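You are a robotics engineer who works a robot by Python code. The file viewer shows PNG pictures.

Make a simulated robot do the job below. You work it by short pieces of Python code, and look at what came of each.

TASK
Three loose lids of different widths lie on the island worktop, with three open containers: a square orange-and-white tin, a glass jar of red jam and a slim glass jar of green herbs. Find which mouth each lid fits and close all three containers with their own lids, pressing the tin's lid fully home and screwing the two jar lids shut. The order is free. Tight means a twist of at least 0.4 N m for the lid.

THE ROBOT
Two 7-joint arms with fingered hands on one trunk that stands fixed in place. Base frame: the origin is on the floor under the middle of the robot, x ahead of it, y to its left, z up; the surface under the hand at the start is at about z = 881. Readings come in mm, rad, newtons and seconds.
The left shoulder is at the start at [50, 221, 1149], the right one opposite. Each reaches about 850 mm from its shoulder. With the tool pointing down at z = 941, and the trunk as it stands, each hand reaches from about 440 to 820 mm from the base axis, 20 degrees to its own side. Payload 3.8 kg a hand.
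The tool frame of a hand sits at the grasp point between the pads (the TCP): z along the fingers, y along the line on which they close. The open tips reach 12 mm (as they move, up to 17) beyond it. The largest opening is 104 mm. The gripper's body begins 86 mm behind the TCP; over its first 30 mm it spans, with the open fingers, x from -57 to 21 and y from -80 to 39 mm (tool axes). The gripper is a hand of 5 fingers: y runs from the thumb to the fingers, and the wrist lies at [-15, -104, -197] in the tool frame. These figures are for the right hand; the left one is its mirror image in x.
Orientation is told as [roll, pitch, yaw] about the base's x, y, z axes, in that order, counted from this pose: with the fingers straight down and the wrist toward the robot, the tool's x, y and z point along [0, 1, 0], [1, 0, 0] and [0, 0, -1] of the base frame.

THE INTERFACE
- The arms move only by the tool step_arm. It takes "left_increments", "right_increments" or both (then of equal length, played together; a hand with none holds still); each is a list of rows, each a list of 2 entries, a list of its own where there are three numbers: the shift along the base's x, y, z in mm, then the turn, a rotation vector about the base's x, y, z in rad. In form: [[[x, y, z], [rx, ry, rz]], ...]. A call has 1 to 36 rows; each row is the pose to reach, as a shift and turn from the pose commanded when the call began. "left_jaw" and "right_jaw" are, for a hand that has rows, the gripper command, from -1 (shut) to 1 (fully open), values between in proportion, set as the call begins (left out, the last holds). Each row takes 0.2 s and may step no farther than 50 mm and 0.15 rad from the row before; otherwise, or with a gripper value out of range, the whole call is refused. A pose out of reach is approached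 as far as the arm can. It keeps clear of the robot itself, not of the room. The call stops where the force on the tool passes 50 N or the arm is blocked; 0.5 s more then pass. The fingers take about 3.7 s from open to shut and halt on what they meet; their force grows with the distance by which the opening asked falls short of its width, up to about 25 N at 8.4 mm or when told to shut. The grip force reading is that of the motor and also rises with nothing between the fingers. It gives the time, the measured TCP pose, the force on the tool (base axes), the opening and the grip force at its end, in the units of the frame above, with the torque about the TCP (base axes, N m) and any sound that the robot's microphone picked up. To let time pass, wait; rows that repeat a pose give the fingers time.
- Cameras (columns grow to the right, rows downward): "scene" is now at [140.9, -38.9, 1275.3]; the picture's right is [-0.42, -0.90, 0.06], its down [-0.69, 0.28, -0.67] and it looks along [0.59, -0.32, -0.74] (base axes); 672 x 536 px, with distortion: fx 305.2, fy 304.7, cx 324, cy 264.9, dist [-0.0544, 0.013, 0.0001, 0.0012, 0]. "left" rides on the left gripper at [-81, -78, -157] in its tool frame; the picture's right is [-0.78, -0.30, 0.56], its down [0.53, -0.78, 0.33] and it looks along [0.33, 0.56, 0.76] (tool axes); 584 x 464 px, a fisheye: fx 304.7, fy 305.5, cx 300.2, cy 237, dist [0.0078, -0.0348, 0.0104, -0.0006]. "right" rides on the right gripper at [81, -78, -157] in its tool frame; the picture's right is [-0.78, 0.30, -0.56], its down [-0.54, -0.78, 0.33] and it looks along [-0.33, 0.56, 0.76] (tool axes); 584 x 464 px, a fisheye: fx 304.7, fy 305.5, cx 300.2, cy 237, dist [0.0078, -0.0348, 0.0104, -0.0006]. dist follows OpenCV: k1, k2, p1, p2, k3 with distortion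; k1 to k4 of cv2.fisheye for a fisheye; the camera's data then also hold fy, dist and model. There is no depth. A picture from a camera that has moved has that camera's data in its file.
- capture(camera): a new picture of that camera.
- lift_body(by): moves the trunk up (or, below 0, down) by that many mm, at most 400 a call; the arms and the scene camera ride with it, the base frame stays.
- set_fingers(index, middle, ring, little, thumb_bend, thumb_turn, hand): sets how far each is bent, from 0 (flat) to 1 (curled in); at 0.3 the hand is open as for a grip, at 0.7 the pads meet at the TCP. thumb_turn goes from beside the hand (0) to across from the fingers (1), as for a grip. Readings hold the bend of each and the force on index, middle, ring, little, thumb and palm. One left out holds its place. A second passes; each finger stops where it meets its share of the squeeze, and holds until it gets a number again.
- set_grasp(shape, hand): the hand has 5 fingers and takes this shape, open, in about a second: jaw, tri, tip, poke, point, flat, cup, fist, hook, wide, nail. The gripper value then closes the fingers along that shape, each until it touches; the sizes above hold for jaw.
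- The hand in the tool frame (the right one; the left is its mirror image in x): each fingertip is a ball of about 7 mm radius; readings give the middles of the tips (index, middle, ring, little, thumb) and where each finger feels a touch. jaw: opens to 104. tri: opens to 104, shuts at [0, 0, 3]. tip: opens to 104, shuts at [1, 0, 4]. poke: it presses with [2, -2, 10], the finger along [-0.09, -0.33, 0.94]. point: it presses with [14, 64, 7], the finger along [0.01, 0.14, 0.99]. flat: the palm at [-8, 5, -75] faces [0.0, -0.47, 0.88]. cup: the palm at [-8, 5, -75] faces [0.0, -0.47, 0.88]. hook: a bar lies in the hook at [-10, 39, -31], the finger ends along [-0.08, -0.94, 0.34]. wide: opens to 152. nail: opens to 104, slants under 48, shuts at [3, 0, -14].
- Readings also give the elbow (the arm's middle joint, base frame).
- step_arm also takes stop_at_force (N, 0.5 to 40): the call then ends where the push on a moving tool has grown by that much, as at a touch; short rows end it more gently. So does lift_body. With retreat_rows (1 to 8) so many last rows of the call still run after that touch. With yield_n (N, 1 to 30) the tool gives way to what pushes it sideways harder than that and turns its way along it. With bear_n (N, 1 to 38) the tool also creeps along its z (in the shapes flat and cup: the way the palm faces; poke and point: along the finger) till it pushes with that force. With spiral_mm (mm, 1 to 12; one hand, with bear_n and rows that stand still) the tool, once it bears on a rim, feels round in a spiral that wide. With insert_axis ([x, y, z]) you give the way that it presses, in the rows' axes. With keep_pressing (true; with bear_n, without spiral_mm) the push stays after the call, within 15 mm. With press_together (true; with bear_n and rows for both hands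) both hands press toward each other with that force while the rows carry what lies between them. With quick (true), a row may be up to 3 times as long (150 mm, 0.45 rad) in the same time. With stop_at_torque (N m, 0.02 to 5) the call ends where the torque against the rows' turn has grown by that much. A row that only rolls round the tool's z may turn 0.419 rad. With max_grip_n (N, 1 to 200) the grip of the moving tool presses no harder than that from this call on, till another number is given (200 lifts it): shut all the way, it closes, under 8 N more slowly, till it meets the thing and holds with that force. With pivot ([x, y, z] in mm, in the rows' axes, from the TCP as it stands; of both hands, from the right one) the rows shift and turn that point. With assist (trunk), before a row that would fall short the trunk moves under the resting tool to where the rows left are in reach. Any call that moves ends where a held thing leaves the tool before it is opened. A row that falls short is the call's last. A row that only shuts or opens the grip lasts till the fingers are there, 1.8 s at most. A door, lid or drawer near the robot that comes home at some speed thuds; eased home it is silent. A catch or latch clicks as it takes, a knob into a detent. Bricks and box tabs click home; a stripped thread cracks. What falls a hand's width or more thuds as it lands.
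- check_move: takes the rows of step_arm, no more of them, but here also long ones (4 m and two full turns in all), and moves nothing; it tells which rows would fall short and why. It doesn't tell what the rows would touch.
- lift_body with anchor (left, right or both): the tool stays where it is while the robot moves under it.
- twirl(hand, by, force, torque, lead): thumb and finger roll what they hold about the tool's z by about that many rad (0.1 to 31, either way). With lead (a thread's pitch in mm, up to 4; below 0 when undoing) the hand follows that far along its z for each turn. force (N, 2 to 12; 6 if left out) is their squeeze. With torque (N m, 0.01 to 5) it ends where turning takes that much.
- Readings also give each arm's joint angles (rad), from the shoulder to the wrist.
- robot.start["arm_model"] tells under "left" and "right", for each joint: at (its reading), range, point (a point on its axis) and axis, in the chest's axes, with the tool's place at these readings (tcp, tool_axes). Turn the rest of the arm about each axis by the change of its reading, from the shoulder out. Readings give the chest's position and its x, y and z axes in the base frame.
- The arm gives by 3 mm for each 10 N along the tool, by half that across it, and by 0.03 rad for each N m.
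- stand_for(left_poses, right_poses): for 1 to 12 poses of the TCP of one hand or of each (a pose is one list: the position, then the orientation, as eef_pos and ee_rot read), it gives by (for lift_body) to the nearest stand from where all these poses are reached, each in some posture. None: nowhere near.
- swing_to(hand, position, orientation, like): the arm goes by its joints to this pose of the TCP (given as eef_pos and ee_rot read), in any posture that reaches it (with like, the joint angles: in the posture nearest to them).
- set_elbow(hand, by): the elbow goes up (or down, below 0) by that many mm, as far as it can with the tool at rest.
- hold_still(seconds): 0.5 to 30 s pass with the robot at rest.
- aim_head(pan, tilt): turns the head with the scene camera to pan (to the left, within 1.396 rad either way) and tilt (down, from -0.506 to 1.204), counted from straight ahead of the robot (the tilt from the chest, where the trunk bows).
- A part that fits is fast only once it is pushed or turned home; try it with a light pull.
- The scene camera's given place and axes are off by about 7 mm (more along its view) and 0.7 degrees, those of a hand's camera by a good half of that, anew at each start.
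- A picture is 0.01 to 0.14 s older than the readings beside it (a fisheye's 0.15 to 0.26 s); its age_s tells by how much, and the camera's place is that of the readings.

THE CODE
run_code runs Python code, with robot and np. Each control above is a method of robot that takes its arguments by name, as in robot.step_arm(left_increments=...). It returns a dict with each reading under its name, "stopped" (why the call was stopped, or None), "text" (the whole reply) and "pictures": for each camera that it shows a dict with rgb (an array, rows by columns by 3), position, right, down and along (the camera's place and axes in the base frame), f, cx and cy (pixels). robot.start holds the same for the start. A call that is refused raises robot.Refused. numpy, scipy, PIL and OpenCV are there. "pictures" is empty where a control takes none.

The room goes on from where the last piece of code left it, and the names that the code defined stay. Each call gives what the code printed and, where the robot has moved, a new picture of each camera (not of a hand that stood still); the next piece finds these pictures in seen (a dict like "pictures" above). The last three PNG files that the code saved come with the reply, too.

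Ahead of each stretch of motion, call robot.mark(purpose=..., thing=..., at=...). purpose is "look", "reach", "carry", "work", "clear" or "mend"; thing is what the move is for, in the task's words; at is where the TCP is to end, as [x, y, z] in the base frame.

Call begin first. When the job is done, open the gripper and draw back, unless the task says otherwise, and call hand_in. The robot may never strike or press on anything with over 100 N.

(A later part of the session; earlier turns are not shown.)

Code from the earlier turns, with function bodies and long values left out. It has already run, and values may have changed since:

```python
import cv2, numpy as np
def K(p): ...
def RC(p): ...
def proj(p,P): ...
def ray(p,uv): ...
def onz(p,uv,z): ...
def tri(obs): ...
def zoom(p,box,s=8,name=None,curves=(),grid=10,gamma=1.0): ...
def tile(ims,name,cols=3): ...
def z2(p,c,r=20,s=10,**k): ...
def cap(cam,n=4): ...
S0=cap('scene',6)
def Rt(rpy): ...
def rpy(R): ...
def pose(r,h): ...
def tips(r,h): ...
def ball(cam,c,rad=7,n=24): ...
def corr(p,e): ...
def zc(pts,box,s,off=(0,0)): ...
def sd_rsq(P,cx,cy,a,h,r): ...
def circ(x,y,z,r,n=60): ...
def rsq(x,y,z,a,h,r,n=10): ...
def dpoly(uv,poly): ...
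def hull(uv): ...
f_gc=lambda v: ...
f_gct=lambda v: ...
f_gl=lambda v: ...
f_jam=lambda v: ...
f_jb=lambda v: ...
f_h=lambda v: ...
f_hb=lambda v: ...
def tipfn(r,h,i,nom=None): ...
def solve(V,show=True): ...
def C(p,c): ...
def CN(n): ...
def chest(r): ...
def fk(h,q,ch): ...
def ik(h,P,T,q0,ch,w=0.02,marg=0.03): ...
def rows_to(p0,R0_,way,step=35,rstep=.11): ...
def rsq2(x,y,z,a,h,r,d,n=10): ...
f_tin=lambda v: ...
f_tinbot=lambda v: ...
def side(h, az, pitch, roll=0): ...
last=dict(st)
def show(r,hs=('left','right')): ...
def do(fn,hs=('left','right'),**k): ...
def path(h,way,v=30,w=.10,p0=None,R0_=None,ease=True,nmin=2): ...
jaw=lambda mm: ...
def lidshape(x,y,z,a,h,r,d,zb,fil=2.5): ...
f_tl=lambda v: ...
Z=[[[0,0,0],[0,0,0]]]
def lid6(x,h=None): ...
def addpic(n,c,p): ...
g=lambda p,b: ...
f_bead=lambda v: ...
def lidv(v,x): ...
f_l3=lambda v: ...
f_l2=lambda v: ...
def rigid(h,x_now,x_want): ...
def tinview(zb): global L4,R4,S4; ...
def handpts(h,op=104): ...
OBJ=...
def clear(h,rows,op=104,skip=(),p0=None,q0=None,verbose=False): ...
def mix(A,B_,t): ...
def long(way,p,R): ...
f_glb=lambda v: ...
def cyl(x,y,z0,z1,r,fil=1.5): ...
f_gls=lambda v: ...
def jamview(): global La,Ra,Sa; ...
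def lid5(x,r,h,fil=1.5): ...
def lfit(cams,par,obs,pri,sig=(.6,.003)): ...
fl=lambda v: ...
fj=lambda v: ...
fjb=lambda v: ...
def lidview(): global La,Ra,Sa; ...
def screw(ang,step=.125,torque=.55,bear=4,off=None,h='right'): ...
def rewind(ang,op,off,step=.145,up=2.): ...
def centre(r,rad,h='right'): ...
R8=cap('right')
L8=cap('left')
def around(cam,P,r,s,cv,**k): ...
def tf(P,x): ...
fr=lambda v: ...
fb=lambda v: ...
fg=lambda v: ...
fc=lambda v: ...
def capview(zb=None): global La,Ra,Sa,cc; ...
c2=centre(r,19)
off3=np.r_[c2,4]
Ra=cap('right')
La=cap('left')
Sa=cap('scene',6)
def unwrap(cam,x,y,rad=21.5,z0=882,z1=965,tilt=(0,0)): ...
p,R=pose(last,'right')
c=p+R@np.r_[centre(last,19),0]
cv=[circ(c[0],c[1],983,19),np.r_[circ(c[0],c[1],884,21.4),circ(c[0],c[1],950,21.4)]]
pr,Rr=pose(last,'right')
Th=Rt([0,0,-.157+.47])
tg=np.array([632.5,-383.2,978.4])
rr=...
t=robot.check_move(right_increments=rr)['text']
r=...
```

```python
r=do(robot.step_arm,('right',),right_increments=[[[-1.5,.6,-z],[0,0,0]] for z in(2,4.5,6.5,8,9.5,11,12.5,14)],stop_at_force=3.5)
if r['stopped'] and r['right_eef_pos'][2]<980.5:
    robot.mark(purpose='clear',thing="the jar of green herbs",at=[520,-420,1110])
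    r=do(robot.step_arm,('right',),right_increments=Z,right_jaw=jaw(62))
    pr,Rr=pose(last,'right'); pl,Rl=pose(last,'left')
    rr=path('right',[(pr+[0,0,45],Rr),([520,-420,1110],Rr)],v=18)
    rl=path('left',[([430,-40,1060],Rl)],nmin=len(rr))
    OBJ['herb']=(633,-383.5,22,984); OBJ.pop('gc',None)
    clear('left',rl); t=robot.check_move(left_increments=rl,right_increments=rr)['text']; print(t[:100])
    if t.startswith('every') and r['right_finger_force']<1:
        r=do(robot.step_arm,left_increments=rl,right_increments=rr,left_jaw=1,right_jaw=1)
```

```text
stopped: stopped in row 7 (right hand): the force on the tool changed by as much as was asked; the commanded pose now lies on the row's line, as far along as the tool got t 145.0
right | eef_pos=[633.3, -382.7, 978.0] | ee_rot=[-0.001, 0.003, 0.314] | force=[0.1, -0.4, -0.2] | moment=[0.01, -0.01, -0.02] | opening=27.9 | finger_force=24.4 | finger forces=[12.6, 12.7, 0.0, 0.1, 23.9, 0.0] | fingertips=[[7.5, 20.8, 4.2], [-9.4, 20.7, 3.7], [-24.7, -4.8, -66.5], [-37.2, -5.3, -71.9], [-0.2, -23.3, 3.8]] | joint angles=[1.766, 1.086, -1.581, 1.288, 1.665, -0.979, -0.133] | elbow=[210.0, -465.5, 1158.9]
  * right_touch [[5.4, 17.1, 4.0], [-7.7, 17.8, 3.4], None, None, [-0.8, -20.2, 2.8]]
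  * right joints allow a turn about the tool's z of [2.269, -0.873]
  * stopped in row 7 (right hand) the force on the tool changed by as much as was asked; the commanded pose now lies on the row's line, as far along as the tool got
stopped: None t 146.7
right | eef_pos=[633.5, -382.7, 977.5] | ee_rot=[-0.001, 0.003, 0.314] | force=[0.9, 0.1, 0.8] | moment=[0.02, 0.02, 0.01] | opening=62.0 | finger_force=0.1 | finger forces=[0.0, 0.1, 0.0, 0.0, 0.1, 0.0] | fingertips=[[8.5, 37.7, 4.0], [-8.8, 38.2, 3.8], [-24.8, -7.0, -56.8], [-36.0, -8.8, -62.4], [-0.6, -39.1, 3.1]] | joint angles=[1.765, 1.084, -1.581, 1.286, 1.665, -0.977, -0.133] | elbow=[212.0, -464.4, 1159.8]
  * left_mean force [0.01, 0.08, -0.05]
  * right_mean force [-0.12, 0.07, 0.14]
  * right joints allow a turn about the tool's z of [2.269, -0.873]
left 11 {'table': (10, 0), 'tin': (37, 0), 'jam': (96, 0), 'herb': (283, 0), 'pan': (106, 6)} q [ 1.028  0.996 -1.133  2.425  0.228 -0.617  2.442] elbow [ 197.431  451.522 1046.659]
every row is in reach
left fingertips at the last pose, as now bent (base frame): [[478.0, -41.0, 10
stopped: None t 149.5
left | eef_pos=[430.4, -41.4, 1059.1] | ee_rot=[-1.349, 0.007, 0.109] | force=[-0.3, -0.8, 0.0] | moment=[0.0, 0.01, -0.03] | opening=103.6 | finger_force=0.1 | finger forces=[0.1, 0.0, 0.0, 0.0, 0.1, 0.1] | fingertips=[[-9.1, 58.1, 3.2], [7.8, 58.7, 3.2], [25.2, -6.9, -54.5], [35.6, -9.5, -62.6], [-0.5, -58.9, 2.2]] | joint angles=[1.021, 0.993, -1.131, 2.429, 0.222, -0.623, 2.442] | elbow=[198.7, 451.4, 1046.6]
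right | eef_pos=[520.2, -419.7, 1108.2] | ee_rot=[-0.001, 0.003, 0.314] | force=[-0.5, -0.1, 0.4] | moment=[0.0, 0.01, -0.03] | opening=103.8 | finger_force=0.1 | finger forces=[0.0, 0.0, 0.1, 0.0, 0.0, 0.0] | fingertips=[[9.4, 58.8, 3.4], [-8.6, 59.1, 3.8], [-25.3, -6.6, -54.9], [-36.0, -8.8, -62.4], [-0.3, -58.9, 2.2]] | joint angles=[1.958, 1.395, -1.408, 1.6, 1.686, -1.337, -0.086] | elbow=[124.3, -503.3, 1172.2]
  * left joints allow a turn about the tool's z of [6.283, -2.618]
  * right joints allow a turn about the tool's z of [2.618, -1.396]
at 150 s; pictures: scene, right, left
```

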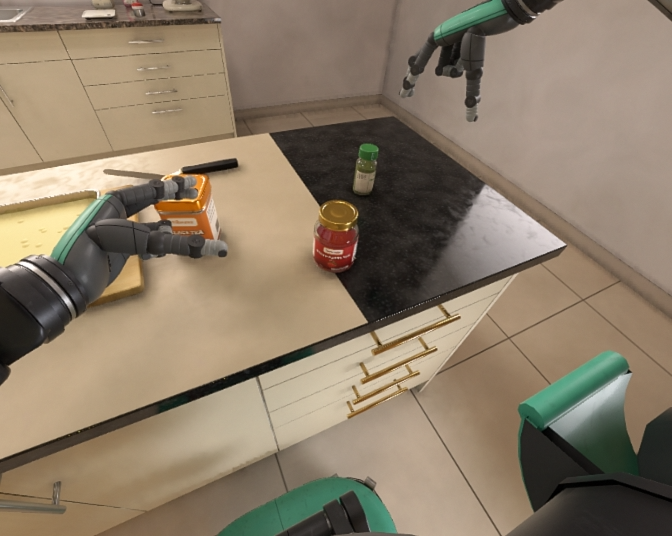

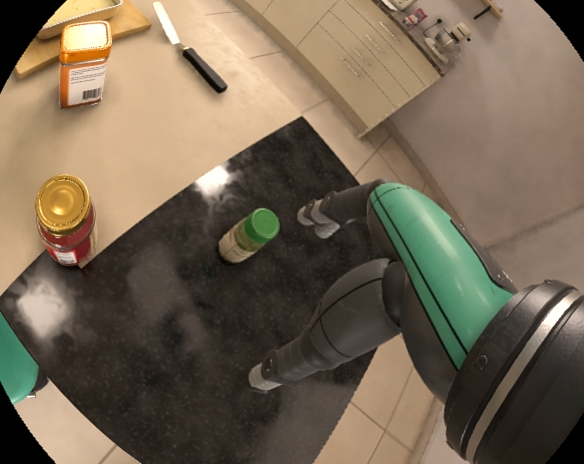

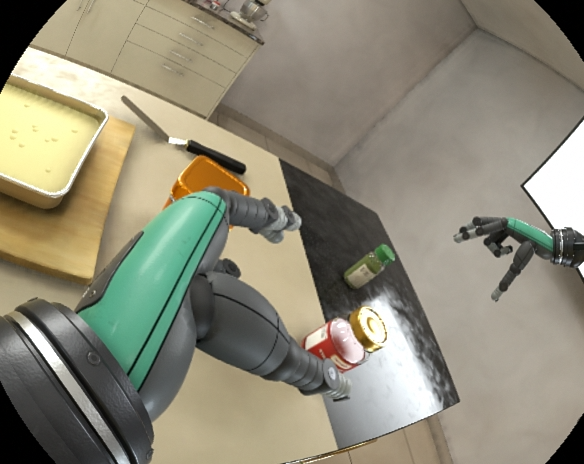

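```python
Sf=cap('scene',6);Rf=cap('right',6)
tile([zoom(S0,(295,135,395,280),6,grid=0),zoom(Sf,(295,135,395,280),6,grid=0),zoom(Rf,(45,12,130,115),7,grid=0)],'a.png',3)
tile([zoom(L8,(165,22,290,130),7,grid=0),zoom(L8,(395,235,480,335),8,grid=0)],'b.png',2)
```

```text
at 150 s; pictures: a.png, b.png
```

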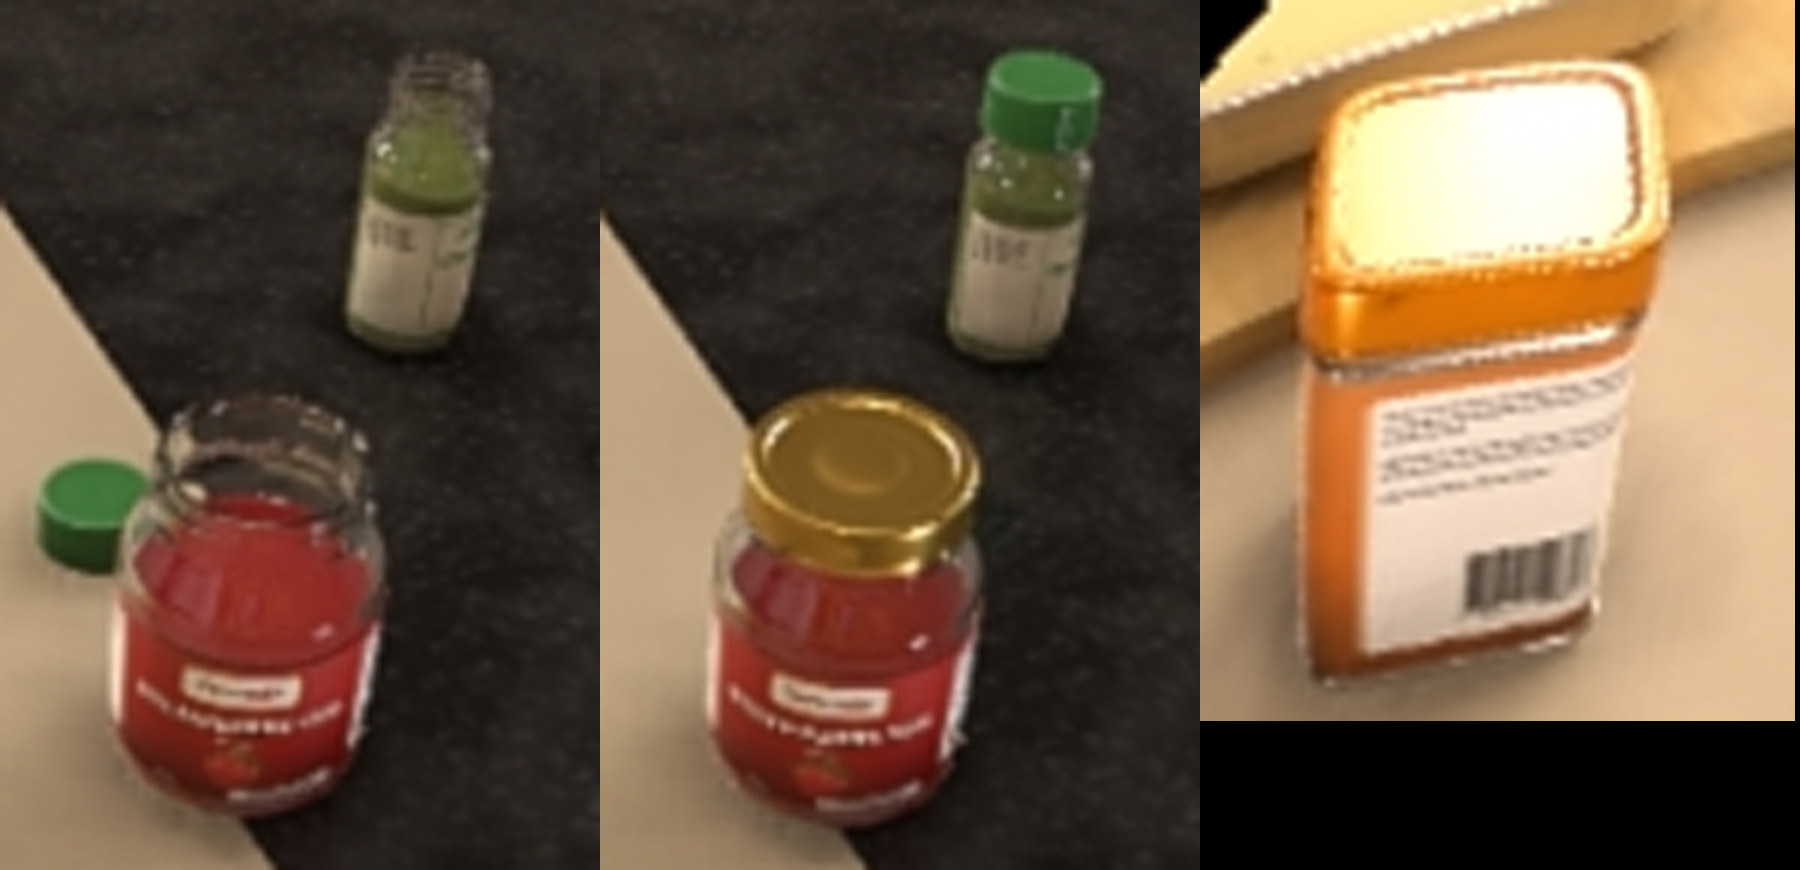

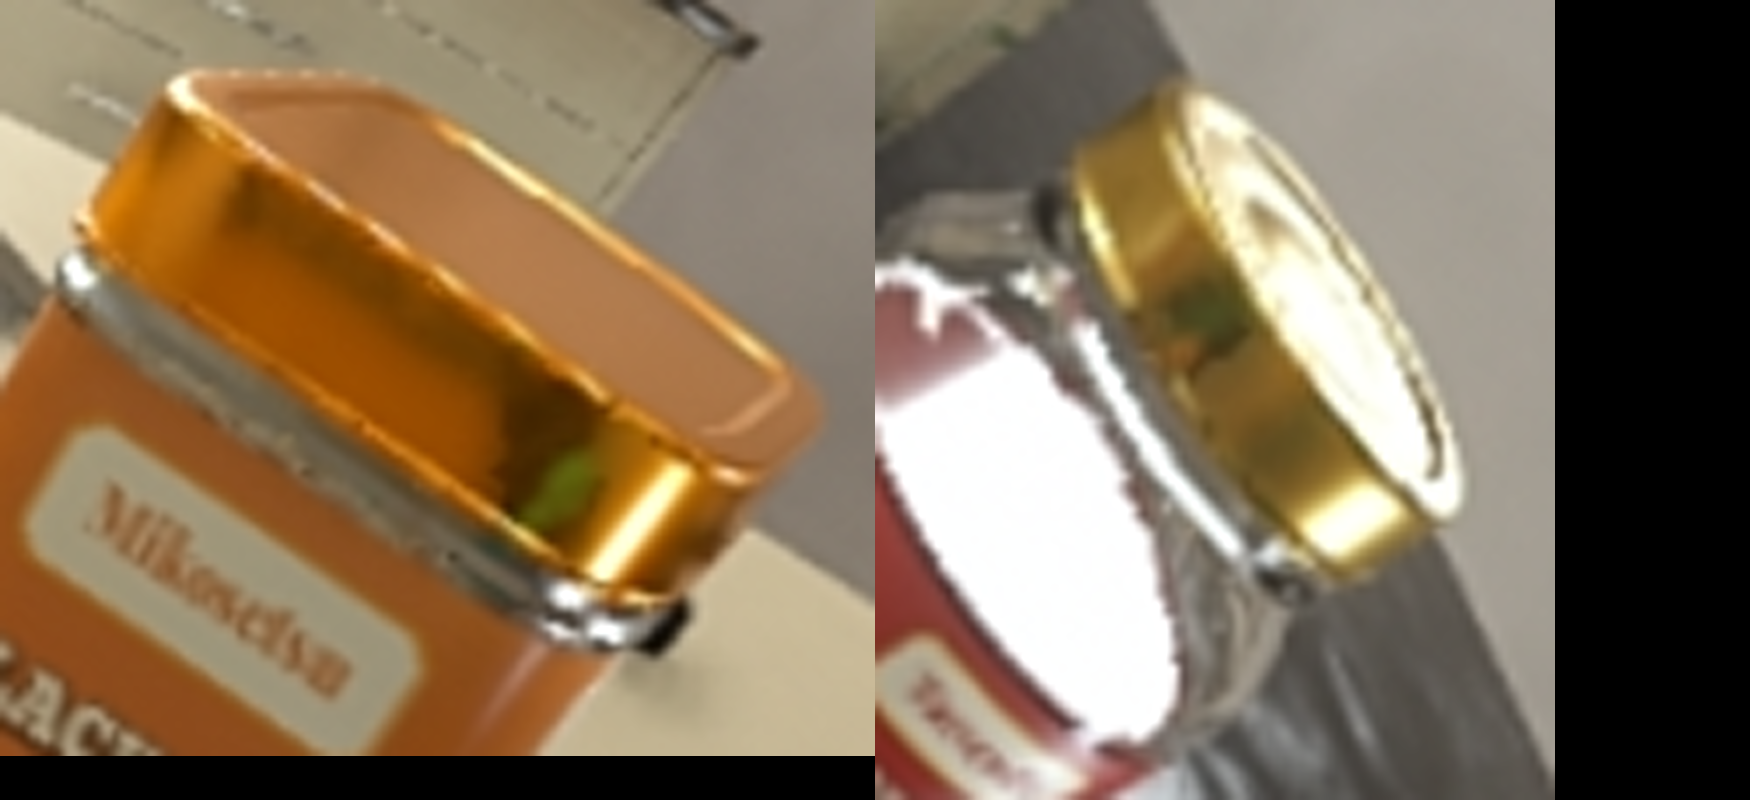

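Request:
hand_in()

```text
Handed in.
```

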